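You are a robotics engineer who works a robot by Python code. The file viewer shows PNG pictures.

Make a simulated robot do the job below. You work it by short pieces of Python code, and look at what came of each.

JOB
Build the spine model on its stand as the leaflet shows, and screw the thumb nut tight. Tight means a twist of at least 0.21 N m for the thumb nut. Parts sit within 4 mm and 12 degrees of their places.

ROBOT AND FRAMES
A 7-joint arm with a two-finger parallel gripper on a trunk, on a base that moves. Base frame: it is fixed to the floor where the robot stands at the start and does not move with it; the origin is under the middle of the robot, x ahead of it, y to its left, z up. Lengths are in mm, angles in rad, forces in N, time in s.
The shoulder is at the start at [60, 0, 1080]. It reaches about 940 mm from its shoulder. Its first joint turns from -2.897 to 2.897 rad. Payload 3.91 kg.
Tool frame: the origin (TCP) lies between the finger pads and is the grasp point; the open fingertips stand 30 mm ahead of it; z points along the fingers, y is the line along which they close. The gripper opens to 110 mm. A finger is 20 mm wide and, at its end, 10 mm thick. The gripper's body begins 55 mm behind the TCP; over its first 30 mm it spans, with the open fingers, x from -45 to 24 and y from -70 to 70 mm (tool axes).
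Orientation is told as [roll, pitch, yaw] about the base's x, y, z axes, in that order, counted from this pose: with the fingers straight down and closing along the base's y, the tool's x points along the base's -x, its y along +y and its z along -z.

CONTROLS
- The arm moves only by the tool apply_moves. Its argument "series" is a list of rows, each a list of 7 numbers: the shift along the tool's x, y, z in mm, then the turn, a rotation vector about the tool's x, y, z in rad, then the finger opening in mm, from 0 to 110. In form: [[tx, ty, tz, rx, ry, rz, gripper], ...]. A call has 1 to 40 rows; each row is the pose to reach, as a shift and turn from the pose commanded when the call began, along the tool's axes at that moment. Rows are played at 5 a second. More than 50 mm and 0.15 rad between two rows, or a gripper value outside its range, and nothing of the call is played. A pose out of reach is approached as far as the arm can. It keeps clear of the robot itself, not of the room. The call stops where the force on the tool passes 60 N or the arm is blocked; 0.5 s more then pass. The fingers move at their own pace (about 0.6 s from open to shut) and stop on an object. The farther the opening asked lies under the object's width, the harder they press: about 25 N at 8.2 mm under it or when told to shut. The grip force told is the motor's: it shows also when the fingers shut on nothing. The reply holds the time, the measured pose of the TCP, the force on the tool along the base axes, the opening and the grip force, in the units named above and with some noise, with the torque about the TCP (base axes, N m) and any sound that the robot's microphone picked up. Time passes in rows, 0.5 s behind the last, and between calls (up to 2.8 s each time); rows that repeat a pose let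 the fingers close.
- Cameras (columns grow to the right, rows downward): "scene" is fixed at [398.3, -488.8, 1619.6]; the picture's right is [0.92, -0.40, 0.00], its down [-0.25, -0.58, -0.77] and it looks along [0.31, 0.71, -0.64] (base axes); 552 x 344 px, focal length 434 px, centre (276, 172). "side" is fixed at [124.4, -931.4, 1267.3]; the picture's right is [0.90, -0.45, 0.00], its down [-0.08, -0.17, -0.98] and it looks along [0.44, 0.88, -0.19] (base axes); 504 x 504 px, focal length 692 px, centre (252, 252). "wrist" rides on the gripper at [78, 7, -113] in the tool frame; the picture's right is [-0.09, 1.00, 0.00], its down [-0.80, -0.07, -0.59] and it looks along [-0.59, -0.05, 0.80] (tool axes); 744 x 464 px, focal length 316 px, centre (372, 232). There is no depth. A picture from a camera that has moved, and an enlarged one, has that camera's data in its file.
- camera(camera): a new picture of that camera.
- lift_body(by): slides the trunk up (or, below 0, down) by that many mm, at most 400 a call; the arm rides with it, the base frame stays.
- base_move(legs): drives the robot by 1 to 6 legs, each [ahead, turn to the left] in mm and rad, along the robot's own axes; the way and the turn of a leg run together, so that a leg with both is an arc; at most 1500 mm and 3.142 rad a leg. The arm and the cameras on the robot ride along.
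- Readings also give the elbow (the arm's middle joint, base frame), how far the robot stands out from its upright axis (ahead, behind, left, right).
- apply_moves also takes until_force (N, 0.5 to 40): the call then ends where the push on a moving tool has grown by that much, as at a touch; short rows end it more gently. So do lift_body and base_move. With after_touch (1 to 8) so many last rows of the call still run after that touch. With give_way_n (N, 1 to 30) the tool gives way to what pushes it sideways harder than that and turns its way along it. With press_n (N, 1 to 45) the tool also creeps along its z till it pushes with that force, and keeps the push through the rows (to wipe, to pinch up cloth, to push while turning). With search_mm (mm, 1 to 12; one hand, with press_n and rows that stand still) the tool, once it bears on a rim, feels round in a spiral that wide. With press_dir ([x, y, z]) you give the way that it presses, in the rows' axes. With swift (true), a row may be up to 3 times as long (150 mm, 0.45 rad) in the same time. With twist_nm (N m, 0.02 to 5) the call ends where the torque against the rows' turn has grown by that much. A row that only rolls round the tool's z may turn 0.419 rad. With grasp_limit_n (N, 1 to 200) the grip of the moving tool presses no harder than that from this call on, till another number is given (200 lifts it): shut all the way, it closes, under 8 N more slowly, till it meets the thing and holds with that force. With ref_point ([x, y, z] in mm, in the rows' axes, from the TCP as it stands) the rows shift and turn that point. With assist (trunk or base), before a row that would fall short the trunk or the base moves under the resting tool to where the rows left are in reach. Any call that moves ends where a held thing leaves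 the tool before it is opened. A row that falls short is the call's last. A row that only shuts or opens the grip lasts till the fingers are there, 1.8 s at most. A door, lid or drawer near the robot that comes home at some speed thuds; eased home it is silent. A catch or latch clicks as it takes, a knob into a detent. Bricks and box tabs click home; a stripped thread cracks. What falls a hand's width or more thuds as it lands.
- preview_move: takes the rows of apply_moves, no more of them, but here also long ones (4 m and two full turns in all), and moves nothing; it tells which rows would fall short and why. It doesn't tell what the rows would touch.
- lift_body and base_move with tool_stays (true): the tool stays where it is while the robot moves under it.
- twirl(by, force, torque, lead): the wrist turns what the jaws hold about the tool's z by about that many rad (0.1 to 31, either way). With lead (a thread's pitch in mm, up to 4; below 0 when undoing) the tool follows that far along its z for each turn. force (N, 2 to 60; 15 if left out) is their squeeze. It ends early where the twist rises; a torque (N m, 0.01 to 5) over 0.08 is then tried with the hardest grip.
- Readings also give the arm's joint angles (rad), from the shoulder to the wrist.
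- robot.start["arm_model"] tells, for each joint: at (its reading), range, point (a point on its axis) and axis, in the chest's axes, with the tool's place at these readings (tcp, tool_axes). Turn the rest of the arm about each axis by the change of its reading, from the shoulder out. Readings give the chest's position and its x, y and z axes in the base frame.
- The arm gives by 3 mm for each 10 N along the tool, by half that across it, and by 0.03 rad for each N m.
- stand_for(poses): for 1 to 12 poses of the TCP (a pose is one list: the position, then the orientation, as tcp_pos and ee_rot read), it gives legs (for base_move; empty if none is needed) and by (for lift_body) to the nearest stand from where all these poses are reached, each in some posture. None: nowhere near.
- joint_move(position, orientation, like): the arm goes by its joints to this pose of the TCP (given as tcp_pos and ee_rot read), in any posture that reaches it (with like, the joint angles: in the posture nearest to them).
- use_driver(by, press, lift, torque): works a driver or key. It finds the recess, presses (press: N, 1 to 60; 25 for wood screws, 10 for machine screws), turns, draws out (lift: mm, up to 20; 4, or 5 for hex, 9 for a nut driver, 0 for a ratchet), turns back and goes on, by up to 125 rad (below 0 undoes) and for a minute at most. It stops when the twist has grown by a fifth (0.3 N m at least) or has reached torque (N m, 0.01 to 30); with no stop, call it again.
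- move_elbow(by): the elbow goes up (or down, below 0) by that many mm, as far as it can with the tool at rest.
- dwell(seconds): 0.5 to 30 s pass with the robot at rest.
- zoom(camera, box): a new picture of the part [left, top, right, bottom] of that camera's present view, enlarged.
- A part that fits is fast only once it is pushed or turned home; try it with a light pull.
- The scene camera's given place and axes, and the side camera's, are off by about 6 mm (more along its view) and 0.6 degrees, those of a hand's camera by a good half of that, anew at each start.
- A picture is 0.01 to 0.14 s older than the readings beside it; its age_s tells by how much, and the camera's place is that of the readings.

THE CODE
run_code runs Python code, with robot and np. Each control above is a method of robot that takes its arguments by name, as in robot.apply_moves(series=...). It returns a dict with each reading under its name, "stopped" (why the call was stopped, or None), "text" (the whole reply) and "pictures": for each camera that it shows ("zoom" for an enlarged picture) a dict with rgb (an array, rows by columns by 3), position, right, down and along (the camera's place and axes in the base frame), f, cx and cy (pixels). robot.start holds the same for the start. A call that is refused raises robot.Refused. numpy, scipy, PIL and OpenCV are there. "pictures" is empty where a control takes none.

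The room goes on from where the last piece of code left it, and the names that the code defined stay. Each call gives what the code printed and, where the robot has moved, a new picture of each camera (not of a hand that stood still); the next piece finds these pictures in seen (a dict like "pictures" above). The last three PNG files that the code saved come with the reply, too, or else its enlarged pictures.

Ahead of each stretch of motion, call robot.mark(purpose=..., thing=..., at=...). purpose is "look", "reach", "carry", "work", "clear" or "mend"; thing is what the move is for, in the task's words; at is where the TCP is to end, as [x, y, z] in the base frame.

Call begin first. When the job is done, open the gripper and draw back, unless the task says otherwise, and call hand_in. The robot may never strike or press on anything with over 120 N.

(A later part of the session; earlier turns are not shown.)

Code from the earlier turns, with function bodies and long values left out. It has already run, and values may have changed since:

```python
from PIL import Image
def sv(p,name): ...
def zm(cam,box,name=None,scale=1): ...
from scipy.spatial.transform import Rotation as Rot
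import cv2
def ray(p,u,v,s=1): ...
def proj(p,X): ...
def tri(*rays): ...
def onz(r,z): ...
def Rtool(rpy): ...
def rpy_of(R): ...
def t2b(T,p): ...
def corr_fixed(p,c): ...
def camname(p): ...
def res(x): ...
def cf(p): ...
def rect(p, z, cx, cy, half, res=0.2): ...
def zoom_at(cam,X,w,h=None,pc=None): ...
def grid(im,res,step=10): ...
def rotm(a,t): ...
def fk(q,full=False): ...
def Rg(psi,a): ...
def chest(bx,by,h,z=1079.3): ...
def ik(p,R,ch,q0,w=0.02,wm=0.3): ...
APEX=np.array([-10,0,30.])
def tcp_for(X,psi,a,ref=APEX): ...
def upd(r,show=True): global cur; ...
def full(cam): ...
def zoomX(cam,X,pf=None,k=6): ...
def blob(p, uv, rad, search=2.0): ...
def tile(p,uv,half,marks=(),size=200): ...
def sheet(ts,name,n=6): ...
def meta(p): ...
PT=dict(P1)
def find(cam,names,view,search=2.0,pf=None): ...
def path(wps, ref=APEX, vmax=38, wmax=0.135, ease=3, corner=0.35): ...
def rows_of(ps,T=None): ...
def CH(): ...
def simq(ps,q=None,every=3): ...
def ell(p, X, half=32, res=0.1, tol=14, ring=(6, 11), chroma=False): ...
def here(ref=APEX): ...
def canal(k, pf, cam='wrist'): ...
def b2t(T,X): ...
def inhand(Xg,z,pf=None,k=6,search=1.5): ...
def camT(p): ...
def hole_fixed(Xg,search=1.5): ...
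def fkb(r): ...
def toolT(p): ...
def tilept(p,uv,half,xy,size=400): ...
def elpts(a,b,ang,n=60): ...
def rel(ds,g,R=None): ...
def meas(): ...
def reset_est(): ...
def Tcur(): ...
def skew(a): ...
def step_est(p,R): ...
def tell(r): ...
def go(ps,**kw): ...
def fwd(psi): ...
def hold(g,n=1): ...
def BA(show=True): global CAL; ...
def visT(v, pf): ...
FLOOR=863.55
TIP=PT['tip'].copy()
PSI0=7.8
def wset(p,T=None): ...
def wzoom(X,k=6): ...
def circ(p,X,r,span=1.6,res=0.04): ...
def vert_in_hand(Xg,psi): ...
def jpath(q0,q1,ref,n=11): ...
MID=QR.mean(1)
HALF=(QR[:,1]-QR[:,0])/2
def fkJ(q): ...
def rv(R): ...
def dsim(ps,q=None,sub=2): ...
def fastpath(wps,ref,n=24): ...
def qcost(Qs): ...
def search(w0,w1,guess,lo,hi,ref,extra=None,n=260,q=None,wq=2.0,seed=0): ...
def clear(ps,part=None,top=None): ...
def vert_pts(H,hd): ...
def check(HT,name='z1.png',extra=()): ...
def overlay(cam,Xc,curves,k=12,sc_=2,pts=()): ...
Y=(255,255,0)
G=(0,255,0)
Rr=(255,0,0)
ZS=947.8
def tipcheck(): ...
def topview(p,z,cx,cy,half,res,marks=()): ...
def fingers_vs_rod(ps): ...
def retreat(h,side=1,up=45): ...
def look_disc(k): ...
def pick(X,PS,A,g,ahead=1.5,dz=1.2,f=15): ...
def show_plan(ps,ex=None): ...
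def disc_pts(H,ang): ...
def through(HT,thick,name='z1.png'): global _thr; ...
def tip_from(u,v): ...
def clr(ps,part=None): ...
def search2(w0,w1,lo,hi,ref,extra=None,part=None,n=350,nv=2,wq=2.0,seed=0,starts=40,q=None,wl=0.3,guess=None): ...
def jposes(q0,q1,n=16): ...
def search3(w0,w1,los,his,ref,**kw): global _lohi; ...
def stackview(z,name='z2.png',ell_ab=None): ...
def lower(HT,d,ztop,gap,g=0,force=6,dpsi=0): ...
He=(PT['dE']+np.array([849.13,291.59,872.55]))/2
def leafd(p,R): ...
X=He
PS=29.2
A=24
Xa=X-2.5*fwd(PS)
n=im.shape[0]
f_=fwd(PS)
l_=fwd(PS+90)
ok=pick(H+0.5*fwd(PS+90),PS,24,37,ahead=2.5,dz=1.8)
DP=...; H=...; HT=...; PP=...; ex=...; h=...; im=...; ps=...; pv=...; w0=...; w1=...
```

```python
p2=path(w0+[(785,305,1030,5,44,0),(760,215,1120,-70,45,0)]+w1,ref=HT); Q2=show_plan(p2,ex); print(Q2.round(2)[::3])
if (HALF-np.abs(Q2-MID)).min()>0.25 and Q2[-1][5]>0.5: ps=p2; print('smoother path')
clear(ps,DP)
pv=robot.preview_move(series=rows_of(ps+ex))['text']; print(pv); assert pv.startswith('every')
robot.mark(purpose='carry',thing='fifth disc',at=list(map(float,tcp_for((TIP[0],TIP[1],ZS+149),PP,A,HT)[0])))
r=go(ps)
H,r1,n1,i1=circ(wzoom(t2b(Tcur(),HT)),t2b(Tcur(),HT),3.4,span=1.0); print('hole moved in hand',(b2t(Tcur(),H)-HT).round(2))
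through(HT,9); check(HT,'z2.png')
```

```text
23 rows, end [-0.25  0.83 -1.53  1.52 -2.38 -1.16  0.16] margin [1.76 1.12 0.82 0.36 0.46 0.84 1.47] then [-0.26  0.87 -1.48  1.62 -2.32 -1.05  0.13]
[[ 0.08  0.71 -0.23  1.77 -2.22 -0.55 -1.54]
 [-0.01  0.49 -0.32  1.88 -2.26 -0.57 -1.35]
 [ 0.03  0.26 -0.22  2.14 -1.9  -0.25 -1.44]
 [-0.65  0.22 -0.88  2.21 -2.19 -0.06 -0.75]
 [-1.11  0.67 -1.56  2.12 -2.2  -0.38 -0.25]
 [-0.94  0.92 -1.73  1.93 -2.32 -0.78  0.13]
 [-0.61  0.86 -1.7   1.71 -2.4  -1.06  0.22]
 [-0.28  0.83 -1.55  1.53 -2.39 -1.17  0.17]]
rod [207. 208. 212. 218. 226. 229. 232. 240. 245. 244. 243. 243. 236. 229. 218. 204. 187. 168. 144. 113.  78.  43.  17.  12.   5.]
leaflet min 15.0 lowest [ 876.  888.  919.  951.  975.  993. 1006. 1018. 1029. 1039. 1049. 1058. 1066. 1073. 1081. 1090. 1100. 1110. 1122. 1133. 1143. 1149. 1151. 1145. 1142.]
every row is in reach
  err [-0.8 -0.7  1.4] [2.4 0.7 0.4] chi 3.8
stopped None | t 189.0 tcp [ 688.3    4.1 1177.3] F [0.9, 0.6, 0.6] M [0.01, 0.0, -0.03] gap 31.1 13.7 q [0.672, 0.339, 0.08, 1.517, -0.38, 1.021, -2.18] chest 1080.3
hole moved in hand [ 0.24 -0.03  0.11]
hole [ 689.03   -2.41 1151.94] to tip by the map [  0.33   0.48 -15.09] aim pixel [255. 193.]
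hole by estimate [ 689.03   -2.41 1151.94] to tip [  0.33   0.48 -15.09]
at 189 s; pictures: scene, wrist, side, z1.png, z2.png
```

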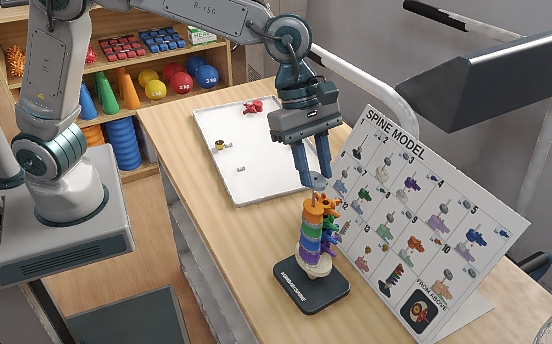

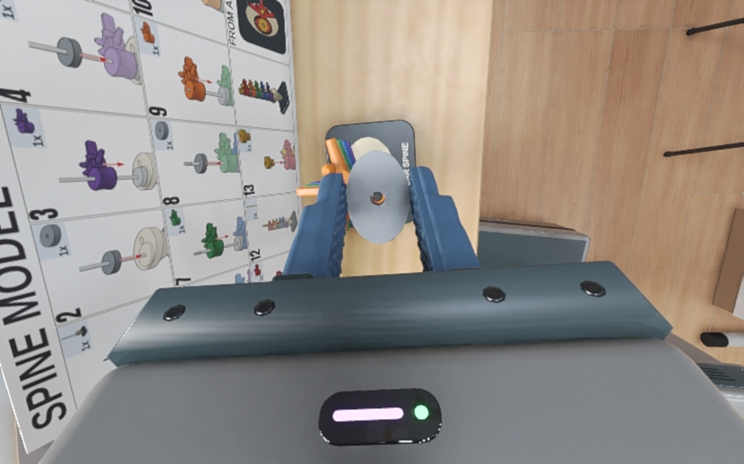

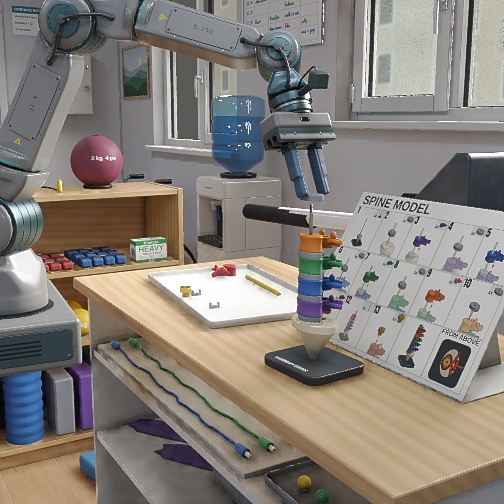

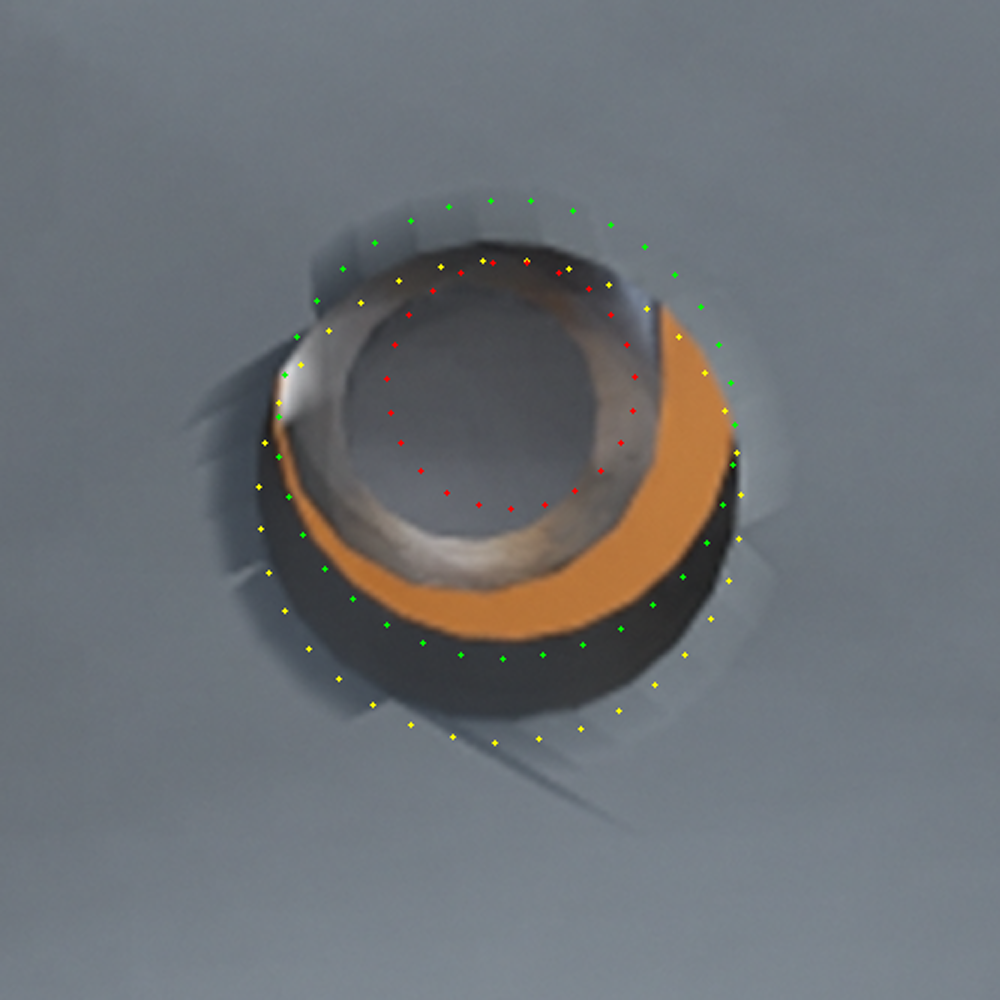

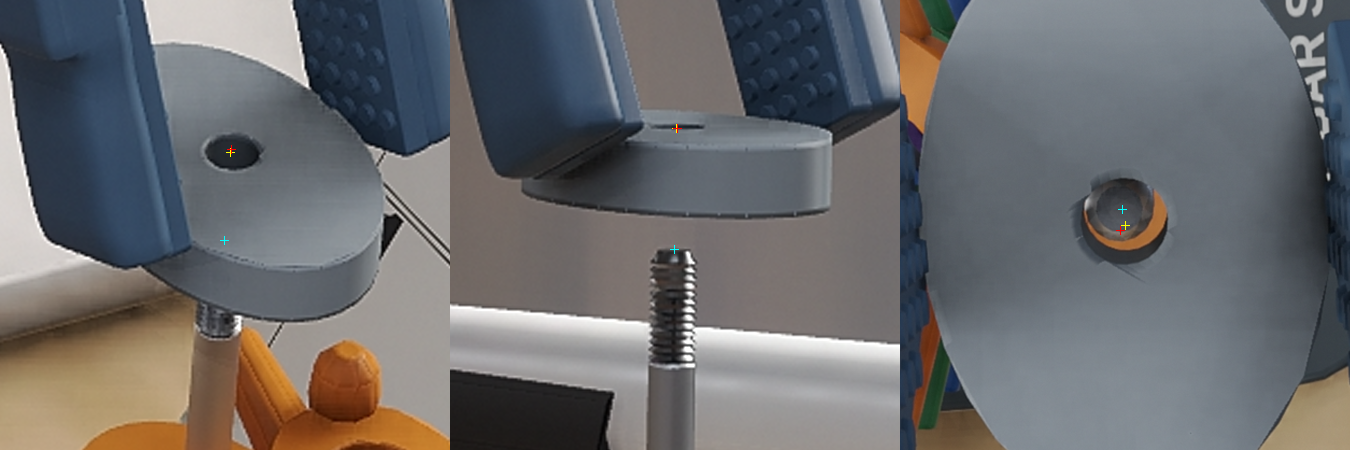

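```python
d=tip_from(473,433)
r=lower(HT,d,ZS+149-0.6,6.2)
H=t2b(Tcur(),HT)
p=zoomX('side',H-[0,0,5],k=6); sv(p,'z1.png')
MIDT=np.array([0,0,30.])
h=here(MIDT); h[5]=40
X=PT['red']; PS=-165.5; A=0
w0=[tuple(h),(*(h[:3]-fwd(h[3])*25+[0,0,60]),h[3],h[4],40),(*(h[:3]-fwd(h[3])*90+[0,0,70]),h[3]-5,20,44)]
w1=[(X[0]-10,X[1]-30,1000,PS+3,0,52),(X[0],X[1],925,PS,0,52)]; ex=fastpath([w1[1],(X[0],X[1],866,PS,A,52)],MIDT,3)[0]
ps=path(w0+w1,ref=MIDT); Qs=show_plan(ps,ex); clear(ps); print(Qs.round(2)[::3])
pv=robot.preview_move(series=rows_of(ps+ex))['text']; print(pv)
```

```text
shift [0.54 0.75]
  err [-0.2 -0.2  0.3] [-1.8 -1.5  0.9] chi 3.3
stopped None | t 192.3 tcp [ 688.7    4.7 1121.1] F [-1.1, 0.2, 2.0] M [-0.04, 0.03, -0.02] gap 31.1 13.6 q [0.658, 0.377, 0.063, 1.625, -0.417, 0.883, -2.114] chest 1080.3
hole top now [ 689.49   -1.82 1095.76] wanted z 1096.2
24 rows, end [-0.43  0.94  0.13  1.07 -0.12  1.14  0.27] margin [2.21 1.12 2.35 0.92 2.45 0.72 0.88] then [-0.43  1.02  0.12  1.1  -0.12  1.03  0.28]
rod [ 15.  15.  22.  52.  83. 117. 152. 187. 221. 243. 266. 292. 320. 350. 382. 415. 450. 486. 523. 560. 595. 622. 639. 645.]
leaflet min 144.0 lowest [1101. 1112. 1136. 1150. 1145. 1137. 1129. 1121. 1112. 1104. 1095. 1085. 1076. 1065. 1054. 1043. 1030. 1018. 1005.  990.  973.  953.  935.  925.]
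[[ 0.65  0.36  0.07  1.62 -0.41  0.91 -2.12]
 [ 0.57  0.25  0.1   1.62 -0.37  1.1  -1.99]
 [ 0.4   0.26  0.14  1.65 -0.35  1.22 -1.57]
 [ 0.24  0.32  0.18  1.63 -0.29  1.28 -1.16]
 [ 0.08  0.42  0.21  1.56 -0.22  1.28 -0.76]
 [-0.09  0.54  0.21  1.46 -0.16  1.25 -0.39]
 [-0.26  0.7   0.18  1.3  -0.13  1.2  -0.04]
 [-0.41  0.88  0.14  1.1  -0.12  1.16  0.24]]
every row is in reach
at 192 s; pictures: scene, wrist, side, z1.png
```

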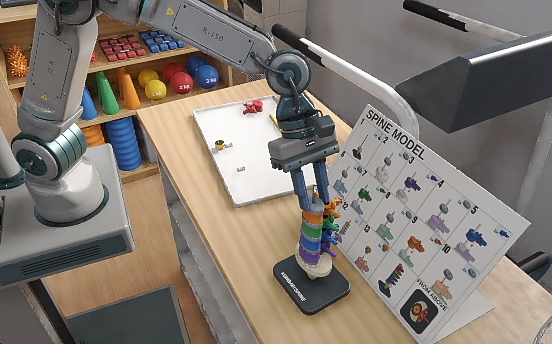

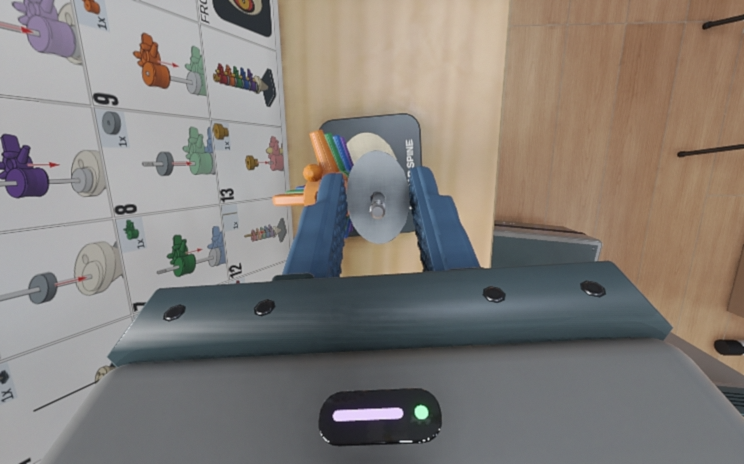

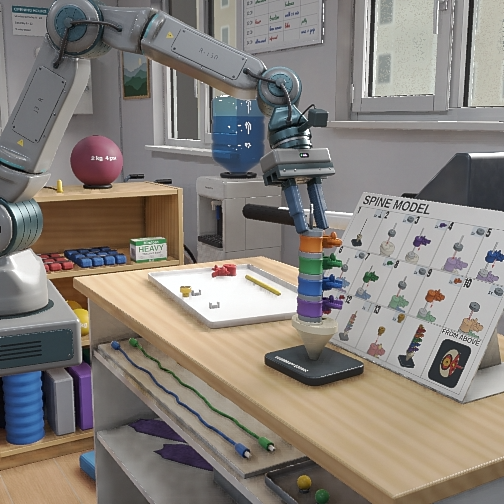

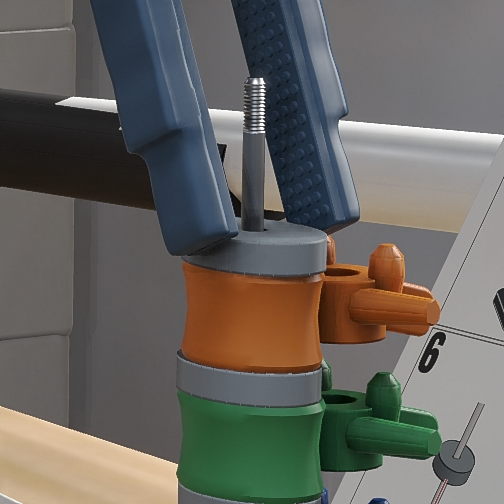

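```python
robot.mark(purpose='clear',thing='fifth disc',at=list(map(float,ps[3][0])))
r=go(hold(38))
robot.mark(purpose='reach',thing='red vertebra',at=list(map(float,tcp_for((X[0],X[1],866.5),PS,0,MIDT)[0])))
r=go(ps)
H,C,hd,ts=vert_in_hand(PT['red'],PS); print(PT['red'],here(MIDT))
im=topview(wzoom(H,2),FLOOR+13,H[0],H[1],60,0.15); n=im.shape[0]
f_=fwd(PS); l_=fwd(PS+90)
for lat in(-26,-35.5,26,35.5):
    for fw in np.arange(-10,10.1,1): 
        q=f_*fw+l_*lat; cv2.circle(im,(int(n/2-q[1]/.15),int(n/2-q[0]/.15)),1,(255,0,0),-1)
Image.fromarray(im).save('z1.png')
stackview(ZS+149,ell_ab=(23.2,16))
```

```text
err [ 0.6  0.5 -0.8] [-1.1 -1.1  0.2] chi 4.9
stopped None | t 192.9 tcp [ 689.     5.  1120.8] F [0.6, -0.4, -0.6] M [0.02, -0.01, -0.03] gap 38.2 0.1 q [0.658, 0.377, 0.063, 1.628, -0.419, 0.88, -2.11] chest 1080.2
    ['mean force: [-0.13, -0.23, 0.61]']
  err [-0.7  1.2 -1.4] [-4.9 -1.1  1.4] chi 5.3
stopped None | t 198.2 tcp [860.3 688.7 953.9] F [-0.1, 0.0, 0.8] M [0.0, 0.02, 0.03] gap 51.7 0.0 q [-0.443, 0.944, 0.112, 1.068, -0.105, 1.134, 0.271] chest 1080.3
hole [860.72 687.9  889.58] 3.35 91 canal [833.9  680.84 884.58] 7.07 54 dist 27.73 heading -165.24 less hand 0.19
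[860.91087058 687.79446986 889.57774586] [ 860.32758173  688.55361298  923.86960287 -165.42678819    0.01124715   51.7       ]
scene px per mm 7.8
at 198 s; pictures: scene, wrist, side, z1.png, z2.png
```

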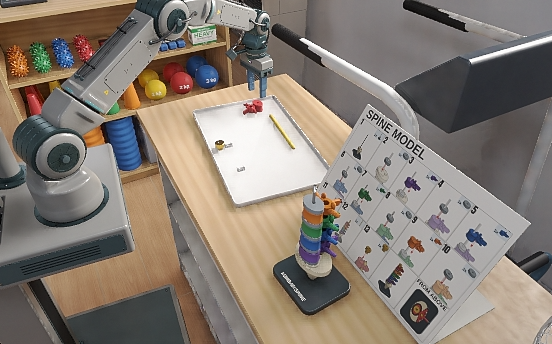

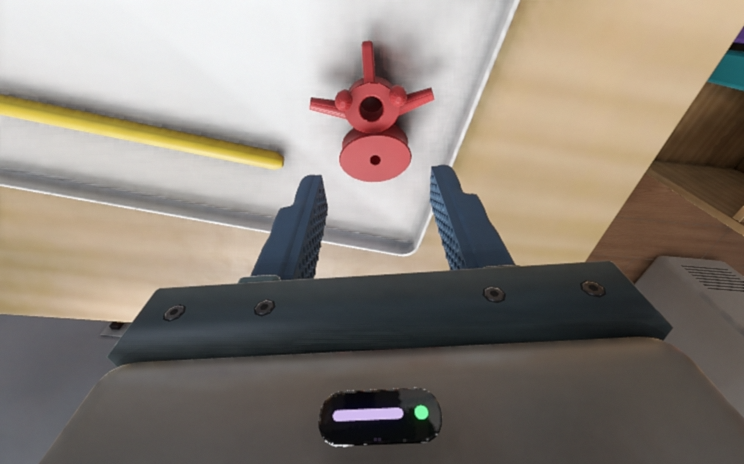

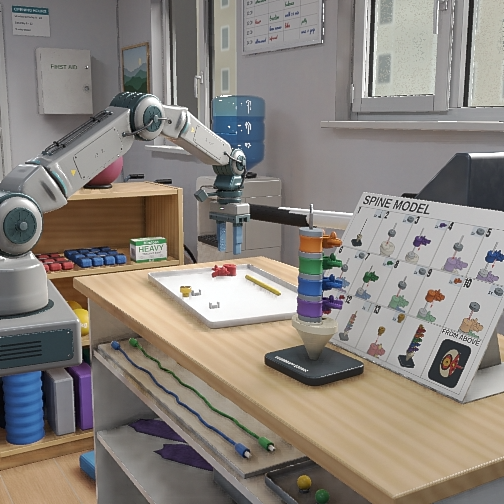

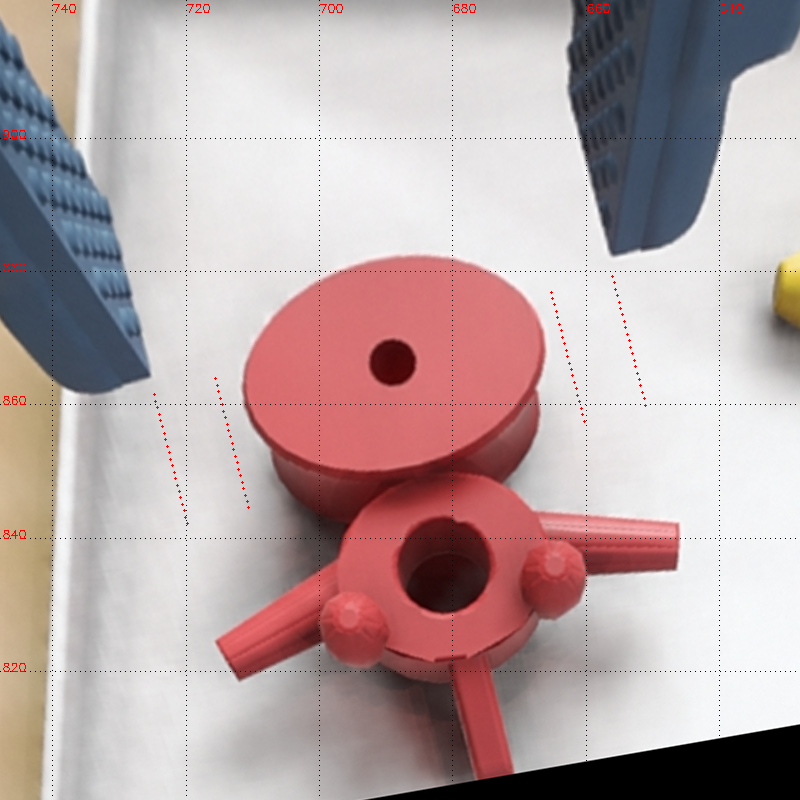

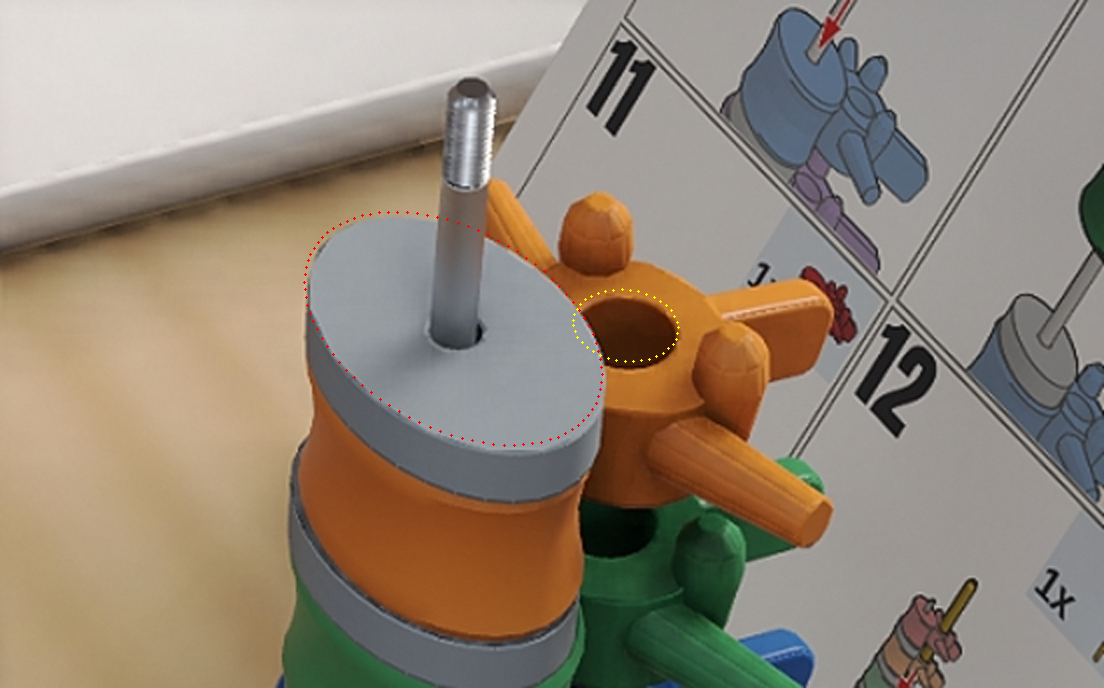

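```python
h=here(MIDT); h[5]=51.7; PS=-165.3
ps=path([h,(H[0],H[1],900,PS,0,51.7),(H[0],H[1],FLOOR+2.8,PS,0,51.7)],ref=MIDT,vmax=20)
r=go(ps,until_force=4)
if not r['stopped']:
    r=go(hold(0),grasp_limit_n=15)
    H,C,hd,ts=vert_in_hand(H,PS); sheet(ts,'z1.png',2); print(here(MIDT))
    HT=b2t(Tcur(),H); CT=b2t(Tcur(),C); DPSI=hd-here()[3]; VP=vert_pts(H,hd); print(HT,CT,DPSI)
    h=here(HT); h[5]=0; A=0; PP=PSI0-DPSI-360; e=TIP+[0.3,0,26+5]
    w0=[h,(h[0],h[1],975,h[3],0,0)]; w1=[(e[0],e[1]+50,e[2]+20,PP,0,0),(*e,PP,0,0)]
    ex=fastpath([(*e,PP,A,0),(e[0],e[1],ZS+175,PP,A,0)],HT,4)[0]
    ps=path(w0+[(740,300,1170,-290,0,0)]+w1,ref=HT); Qs=show_plan(ps,ex); clear(ps,VP); print(Qs.round(2)[::4])
    pv=robot.preview_move(series=rows_of(ps+ex))['text']; print(pv)
```

```text
err [-0.1 -0.5 -1. ] [ 6.9  5.1 -2.5] chi 39.4
stopped None | t 201.0 tcp [860.7 687.4 895.4] F [0.3, 0.6, -0.1] M [-0.01, 0.0, 0.0] gap 51.7 0.1 q [-0.435, 1.018, 0.112, 1.1, -0.101, 1.031, 0.264] chest 1080.3
  err [ 0.7  0.6 -0. ] [-0.2 -1.3  0.2] chi 2.4
stopped None | t 202.0 tcp [861.  687.7 895.4] F [0.2, -0.2, -0.2] M [0.03, 0.01, 0.01] gap 41.0 14.0 q [-0.436, 1.019, 0.112, 1.096, -0.103, 1.031, 0.265] chest 1080.3
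    ['mean force: [-0.12, -0.1, -0.06]']
hole [860.24 687.79 889.58] 3.33 91 canal [833.52 680.9  884.58] 7.05 49 dist 27.6 heading -165.54 less hand -0.11
[ 860.881801    687.8792886   865.37357494 -165.43494934    0.14603787   41.        ]
[0.70136604 0.261376   5.79883166] [28.28861402  0.27400077 10.86940592] -0.10592447297747754
29 rows, end [ 0.32  0.6  -0.71  1.19  0.38  1.48  2.01] margin [2.42 1.06 1.85 0.94 2.48 0.53 0.97] then [ 0.3   0.62 -0.7   1.3   0.39  1.36  1.99]
rod [647. 645. 624. 600. 578. 555. 528. 501. 476. 452. 430. 408. 388. 364. 340. 317. 296. 271. 245. 221. 199. 168. 135.  99.  63.  29.  16.   9.   5.]
leaflet min 152.0 lowest [ 876.  888.  915.  941.  960.  977.  993. 1009. 1023. 1036. 1048. 1060. 1070. 1080. 1089. 1099. 1107. 1116. 1124. 1133. 1140. 1147. 1152. 1154. 1155. 1154.
 1152. 1146. 1142.]
[[-0.44  1.    0.11  1.09 -0.11  1.06  0.27]
 [-0.39  0.75  0.03  1.3  -0.02  1.09  0.53]
 [-0.34  0.54 -0.1   1.49  0.06  1.11  0.86]
 [-0.29  0.39 -0.25  1.6   0.1   1.16  1.18]
 [-0.21  0.31 -0.4   1.63  0.13  1.23  1.47]
 [-0.1   0.31 -0.54  1.56  0.16  1.32  1.75]
 [ 0.1   0.43 -0.68  1.4   0.27  1.41  1.96]
 [ 0.32  0.6  -0.71  1.19  0.38  1.48  2.01]]
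would fall short: row 26, 27, 28, 29, 30, 31, 32, 33 (row 26: joint 6, 7 at its end (1 is at the shoulder); short by 3.0 mm and 0.244 rad; another posture of the arm reaches the last pose; with assist the robot looks for a place from which the rows are in reach)
at 202 s; pictures: scene, wrist, side, z1.png
```

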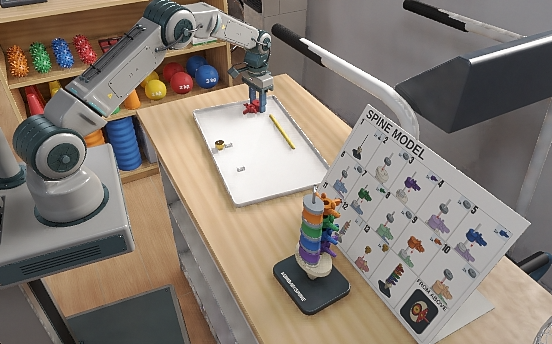

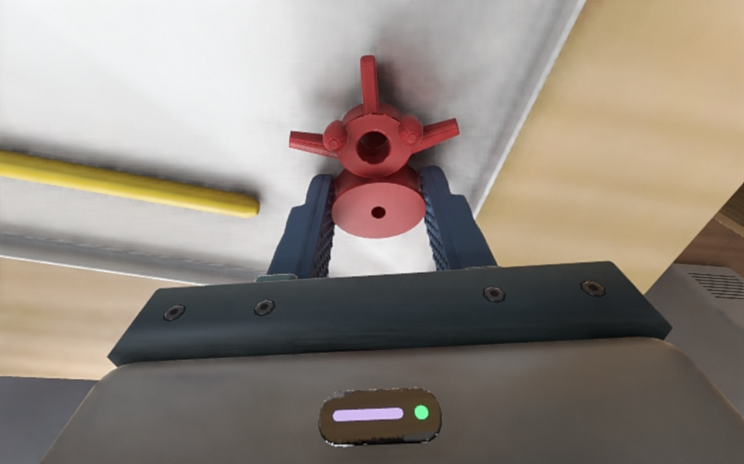

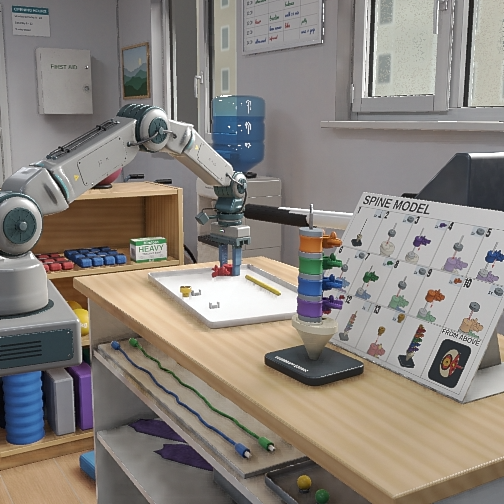

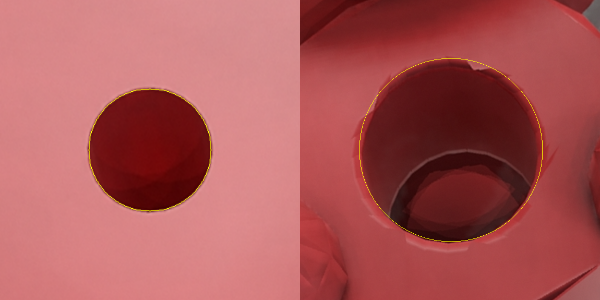

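```python
def rows_of(ps,T=None):
    p0,R0_=T or Tcur(); out=[]; prev=np.zeros(3)
    for p,R,g in ps:
        v=Rot.from_matrix(R0_.T@R).as_rotvec(); n=np.linalg.norm(v)
        if n>1e-6:
            v2=v*(1-2*np.pi/n)
            if np.linalg.norm(v2-prev)<np.linalg.norm(v-prev): v=v2
        prev=v; out.append([*map(float,R0_.T@(p-p0)),*map(float,v),float(np.clip(g,0,110))])
    return out
print(np.round(rows_of(ps),2)[-6:])
pv=robot.preview_move(series=rows_of(ps+ex))['text']; print(pv)
```

```text
[[ 290.76 -497.47 -294.39   -0.     -0.01    2.89    0.  ]
 [ 305.48 -529.74 -295.     -0.     -0.01    3.02    0.  ]
 [ 320.41 -563.56 -294.62   -0.     -0.01    3.15    0.  ]
 [ 332.24 -592.89 -291.9    -0.     -0.01    3.24    0.  ]
 [ 338.19 -612.31 -286.06   -0.     -0.01    3.26    0.  ]
 [ 340.65 -621.86 -282.19   -0.     -0.01    3.26    0.  ]]
every row is in reach
at 202 s; pictures: scene, wrist, side
```

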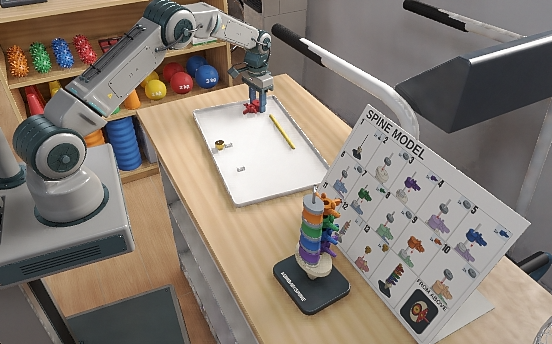

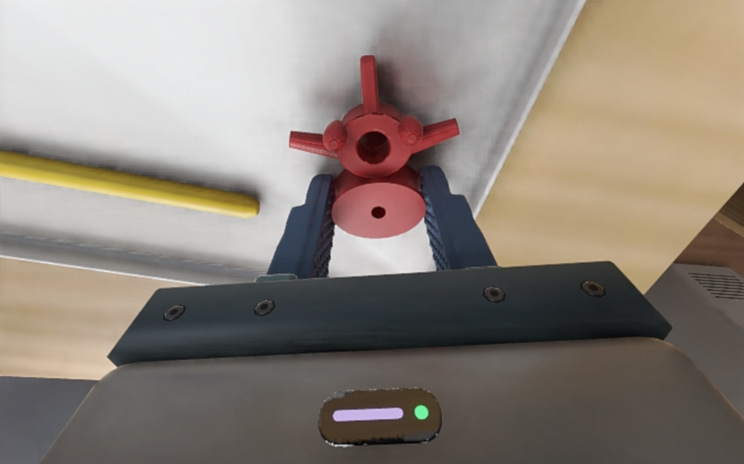

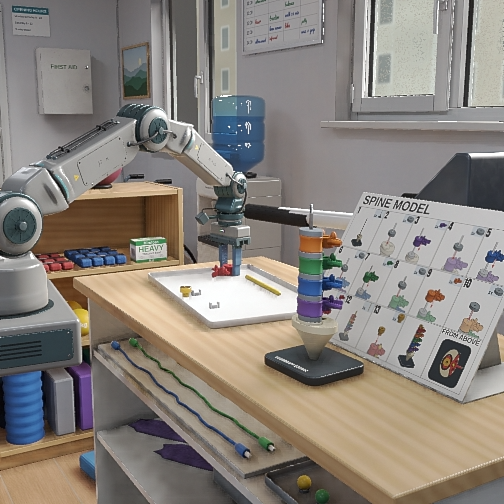

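```python
ZC=FLOOR+5.5
CW=wzoom(np.array([880,610,ZC]),4); Image.fromarray(topview(CW,ZC,880,610,35,0.1)).save('c1.png')
CS1=zoomX('scene',np.array([881,625,ZC])); CS2=zoomX('scene',np.array([868,437,ZC]))
e=TIP+[0.3,0,26+9]; w1=[(e[0],e[1]+50,e[2]+18,PP,0,0),(*e,PP,0,0)]
ps=path(w0+[(740,300,1170,-290,0,0)]+w1,ref=HT)
pv=robot.preview_move(series=rows_of(ps+ex))['text']; assert pv.startswith('every')
robot.mark(purpose='carry',thing='red vertebra',at=list(map(float,tcp_for((TIP[0],TIP[1],ZS+174.3),PP,0,HT)[0])))
r=go(ps)
H,C,hd,ts=vert_in_hand(t2b(Tcur(),HT),PSI0); print('moved in hand',(b2t(Tcur(),H)-HT).round(2))
check(HT,'z1.png',extra=[C])
H=t2b(Tcur(),HT)
cv=[(H+elpts(20.7,14.4,PSI0+90,120),Y),(H+elpts(3.35,3.35,0,24),Y),(H+elpts(20.7,14.4,PSI0+90,120)-[0,0,26],G),(t2b(Tcur(),CT)+elpts(6.8,6.8,0,40),Y),(TIP+elpts(2,2,0,20),Rr)]
Image.fromarray(overlay('side',H-[0,0,16],cv)).save('z2.png')
Image.fromarray(overlay('scene',H+[8,0,-10],cv,k=8)).save('z3.png')
```

```text
err [2.2 0.2 2.5] [-5.9  0.8 -0.2] chi 10.5
stopped None | t 208.3 tcp [ 690.8   -1.6 1179.8] F [0.0, 0.3, -0.1] M [-0.04, -0.06, -0.01] gap 41.0 13.7 q [0.318, 0.604, -0.707, 1.173, 0.375, 1.487, 2.014] chest 1080.3
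hole [ 691.48   -1.76 1173.97] 3.35 86 canal [ 719.2     1.85 1168.97] 6.79 50 dist 27.96 heading 7.42 less hand -0.48
moved in hand [-0.   -0.01 -0.  ]
hole by estimate [ 691.48   -1.77 1173.97] to tip [ -2.12  -0.17 -37.12]
side px per mm 15.2
scene px per mm 9.5
at 208 s; pictures: scene, wrist, side, z1.png, z2.png, z3.png
```

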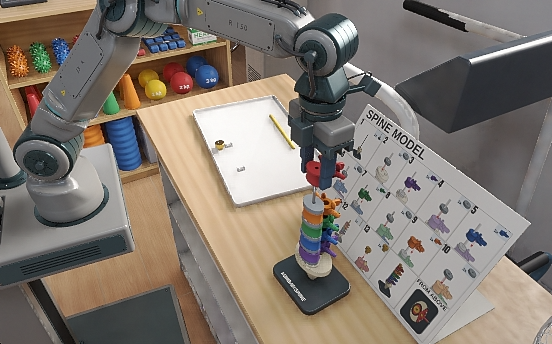

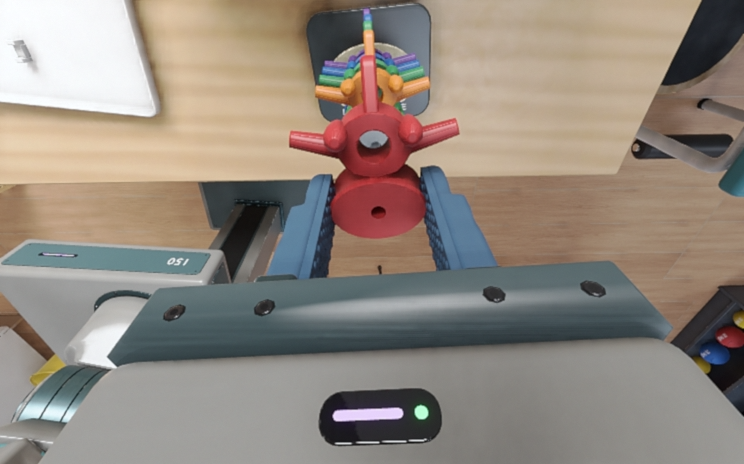

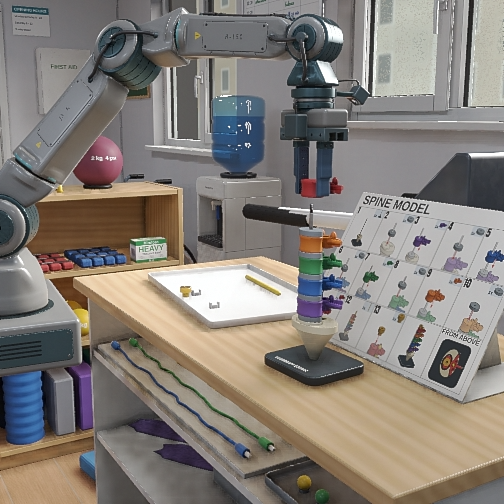

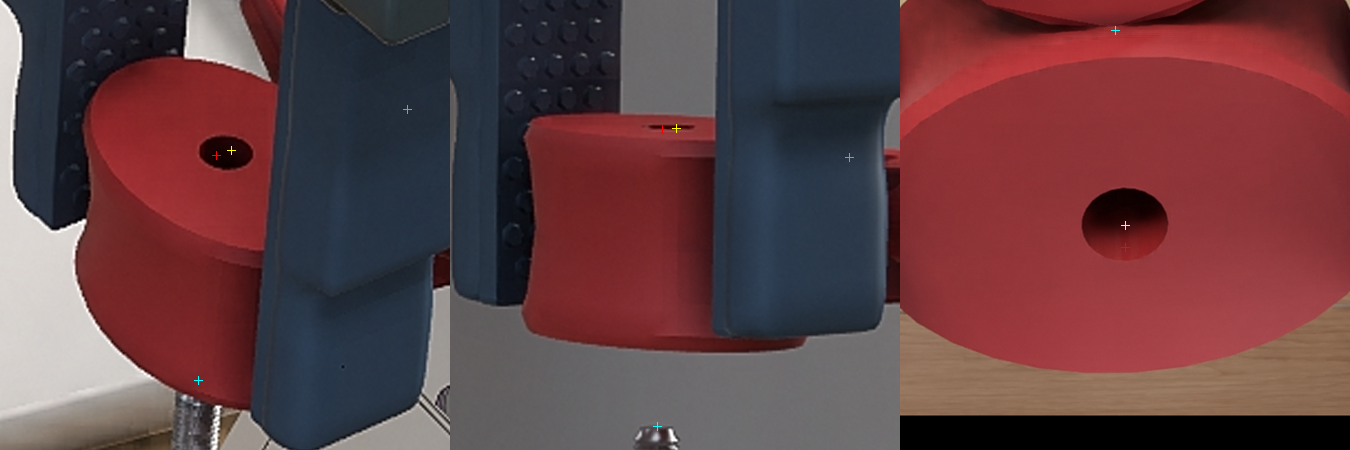

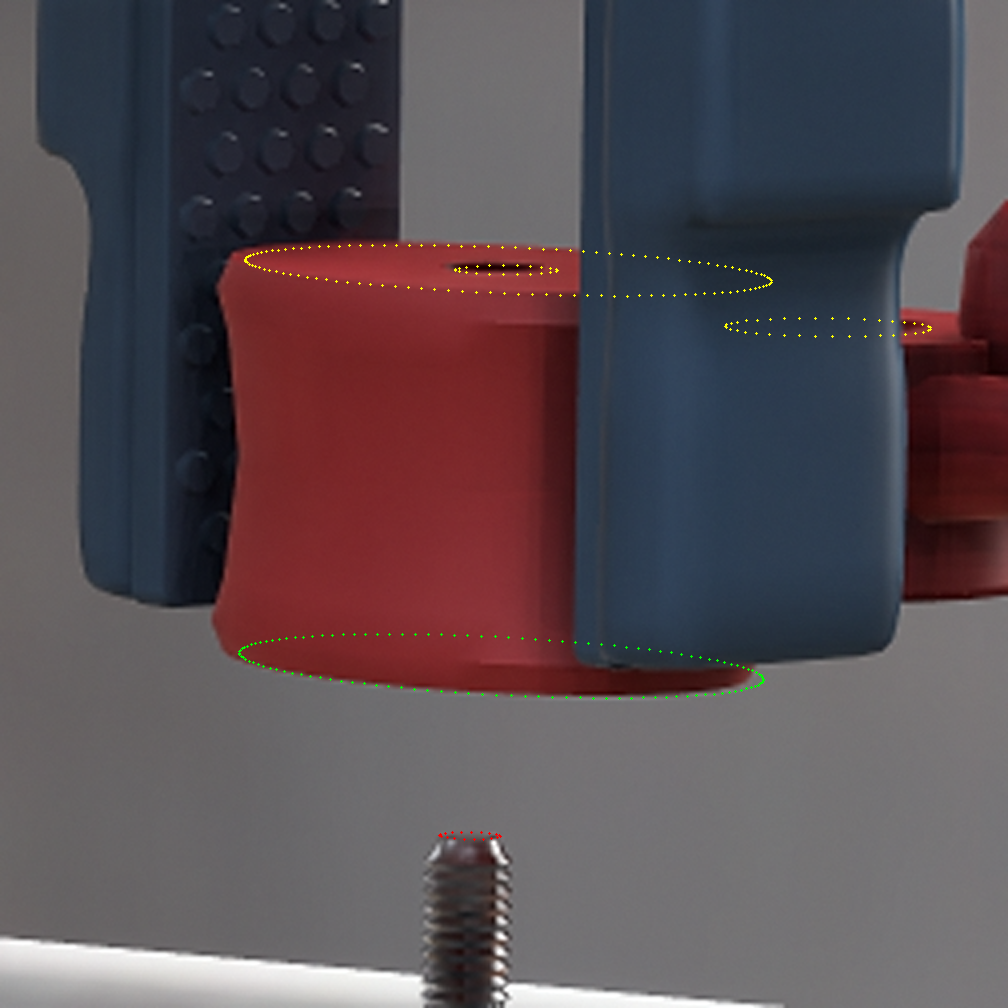

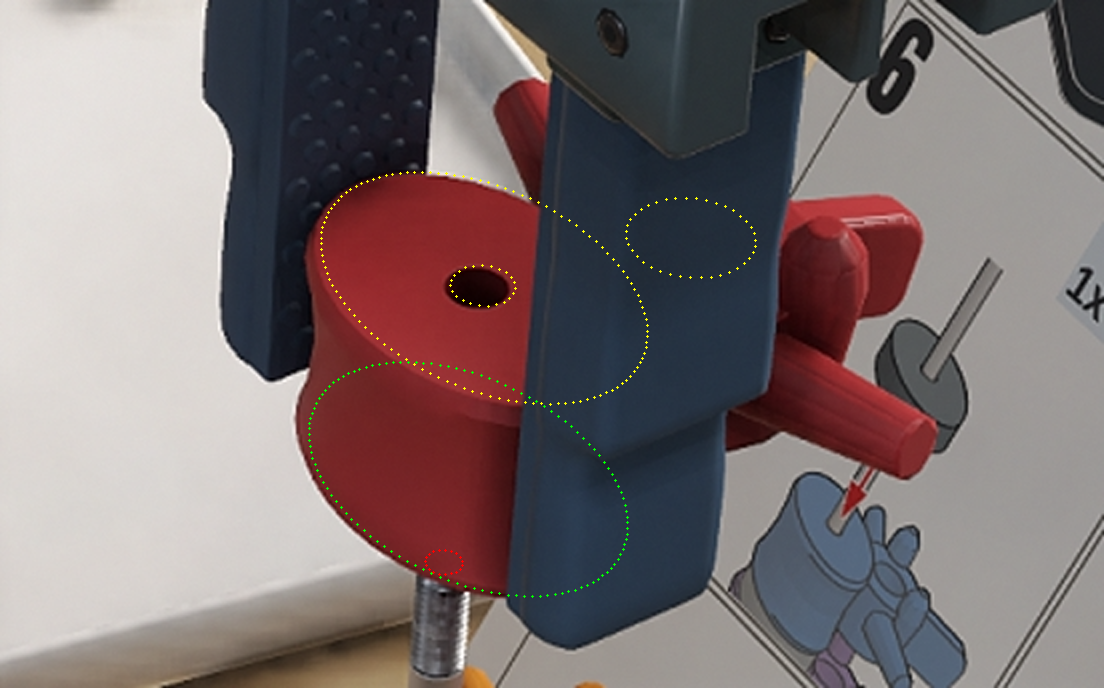

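```python
r=lower(HT,(-1.53,-0.05),ZS+174.2,11,dpsi=0.35,force=5)
H=t2b(Tcur(),HT)
p=zoomX('side',H-[0,0,15],k=6); sv(p,'z1.png')
Cn=np.array([*PT['sacr_hole'][:2],ZS+169.3])
Image.fromarray(overlay('wrist',H+[25,0,-5],[],k=3,sc_=1.5)).save('z2.png')
Image.fromarray(np.hstack([np.asarray(Image.open('c1.png')),topview(CS2,ZC,868,440,35,0.1)])).save('z3.png')
```

```text
err [-0.1 -0.   0.8] [-0.  -3.8  3.8] chi 14.4
stopped None | t 211.4 tcp [ 689.2   -1.7 1127.6] F [2.3, 1.6, 1.6] M [-0.01, -0.04, 0.01] gap 41.0 14.1 q [0.302, 0.616, -0.695, 1.306, 0.387, 1.347, 1.979] chest 1080.3
hole top now [ 689.93   -1.84 1121.84] wanted z 1122.0
wrist px per mm 11.0
at 211 s; pictures: scene, wrist, side, z1.png, z2.png, z3.png
```

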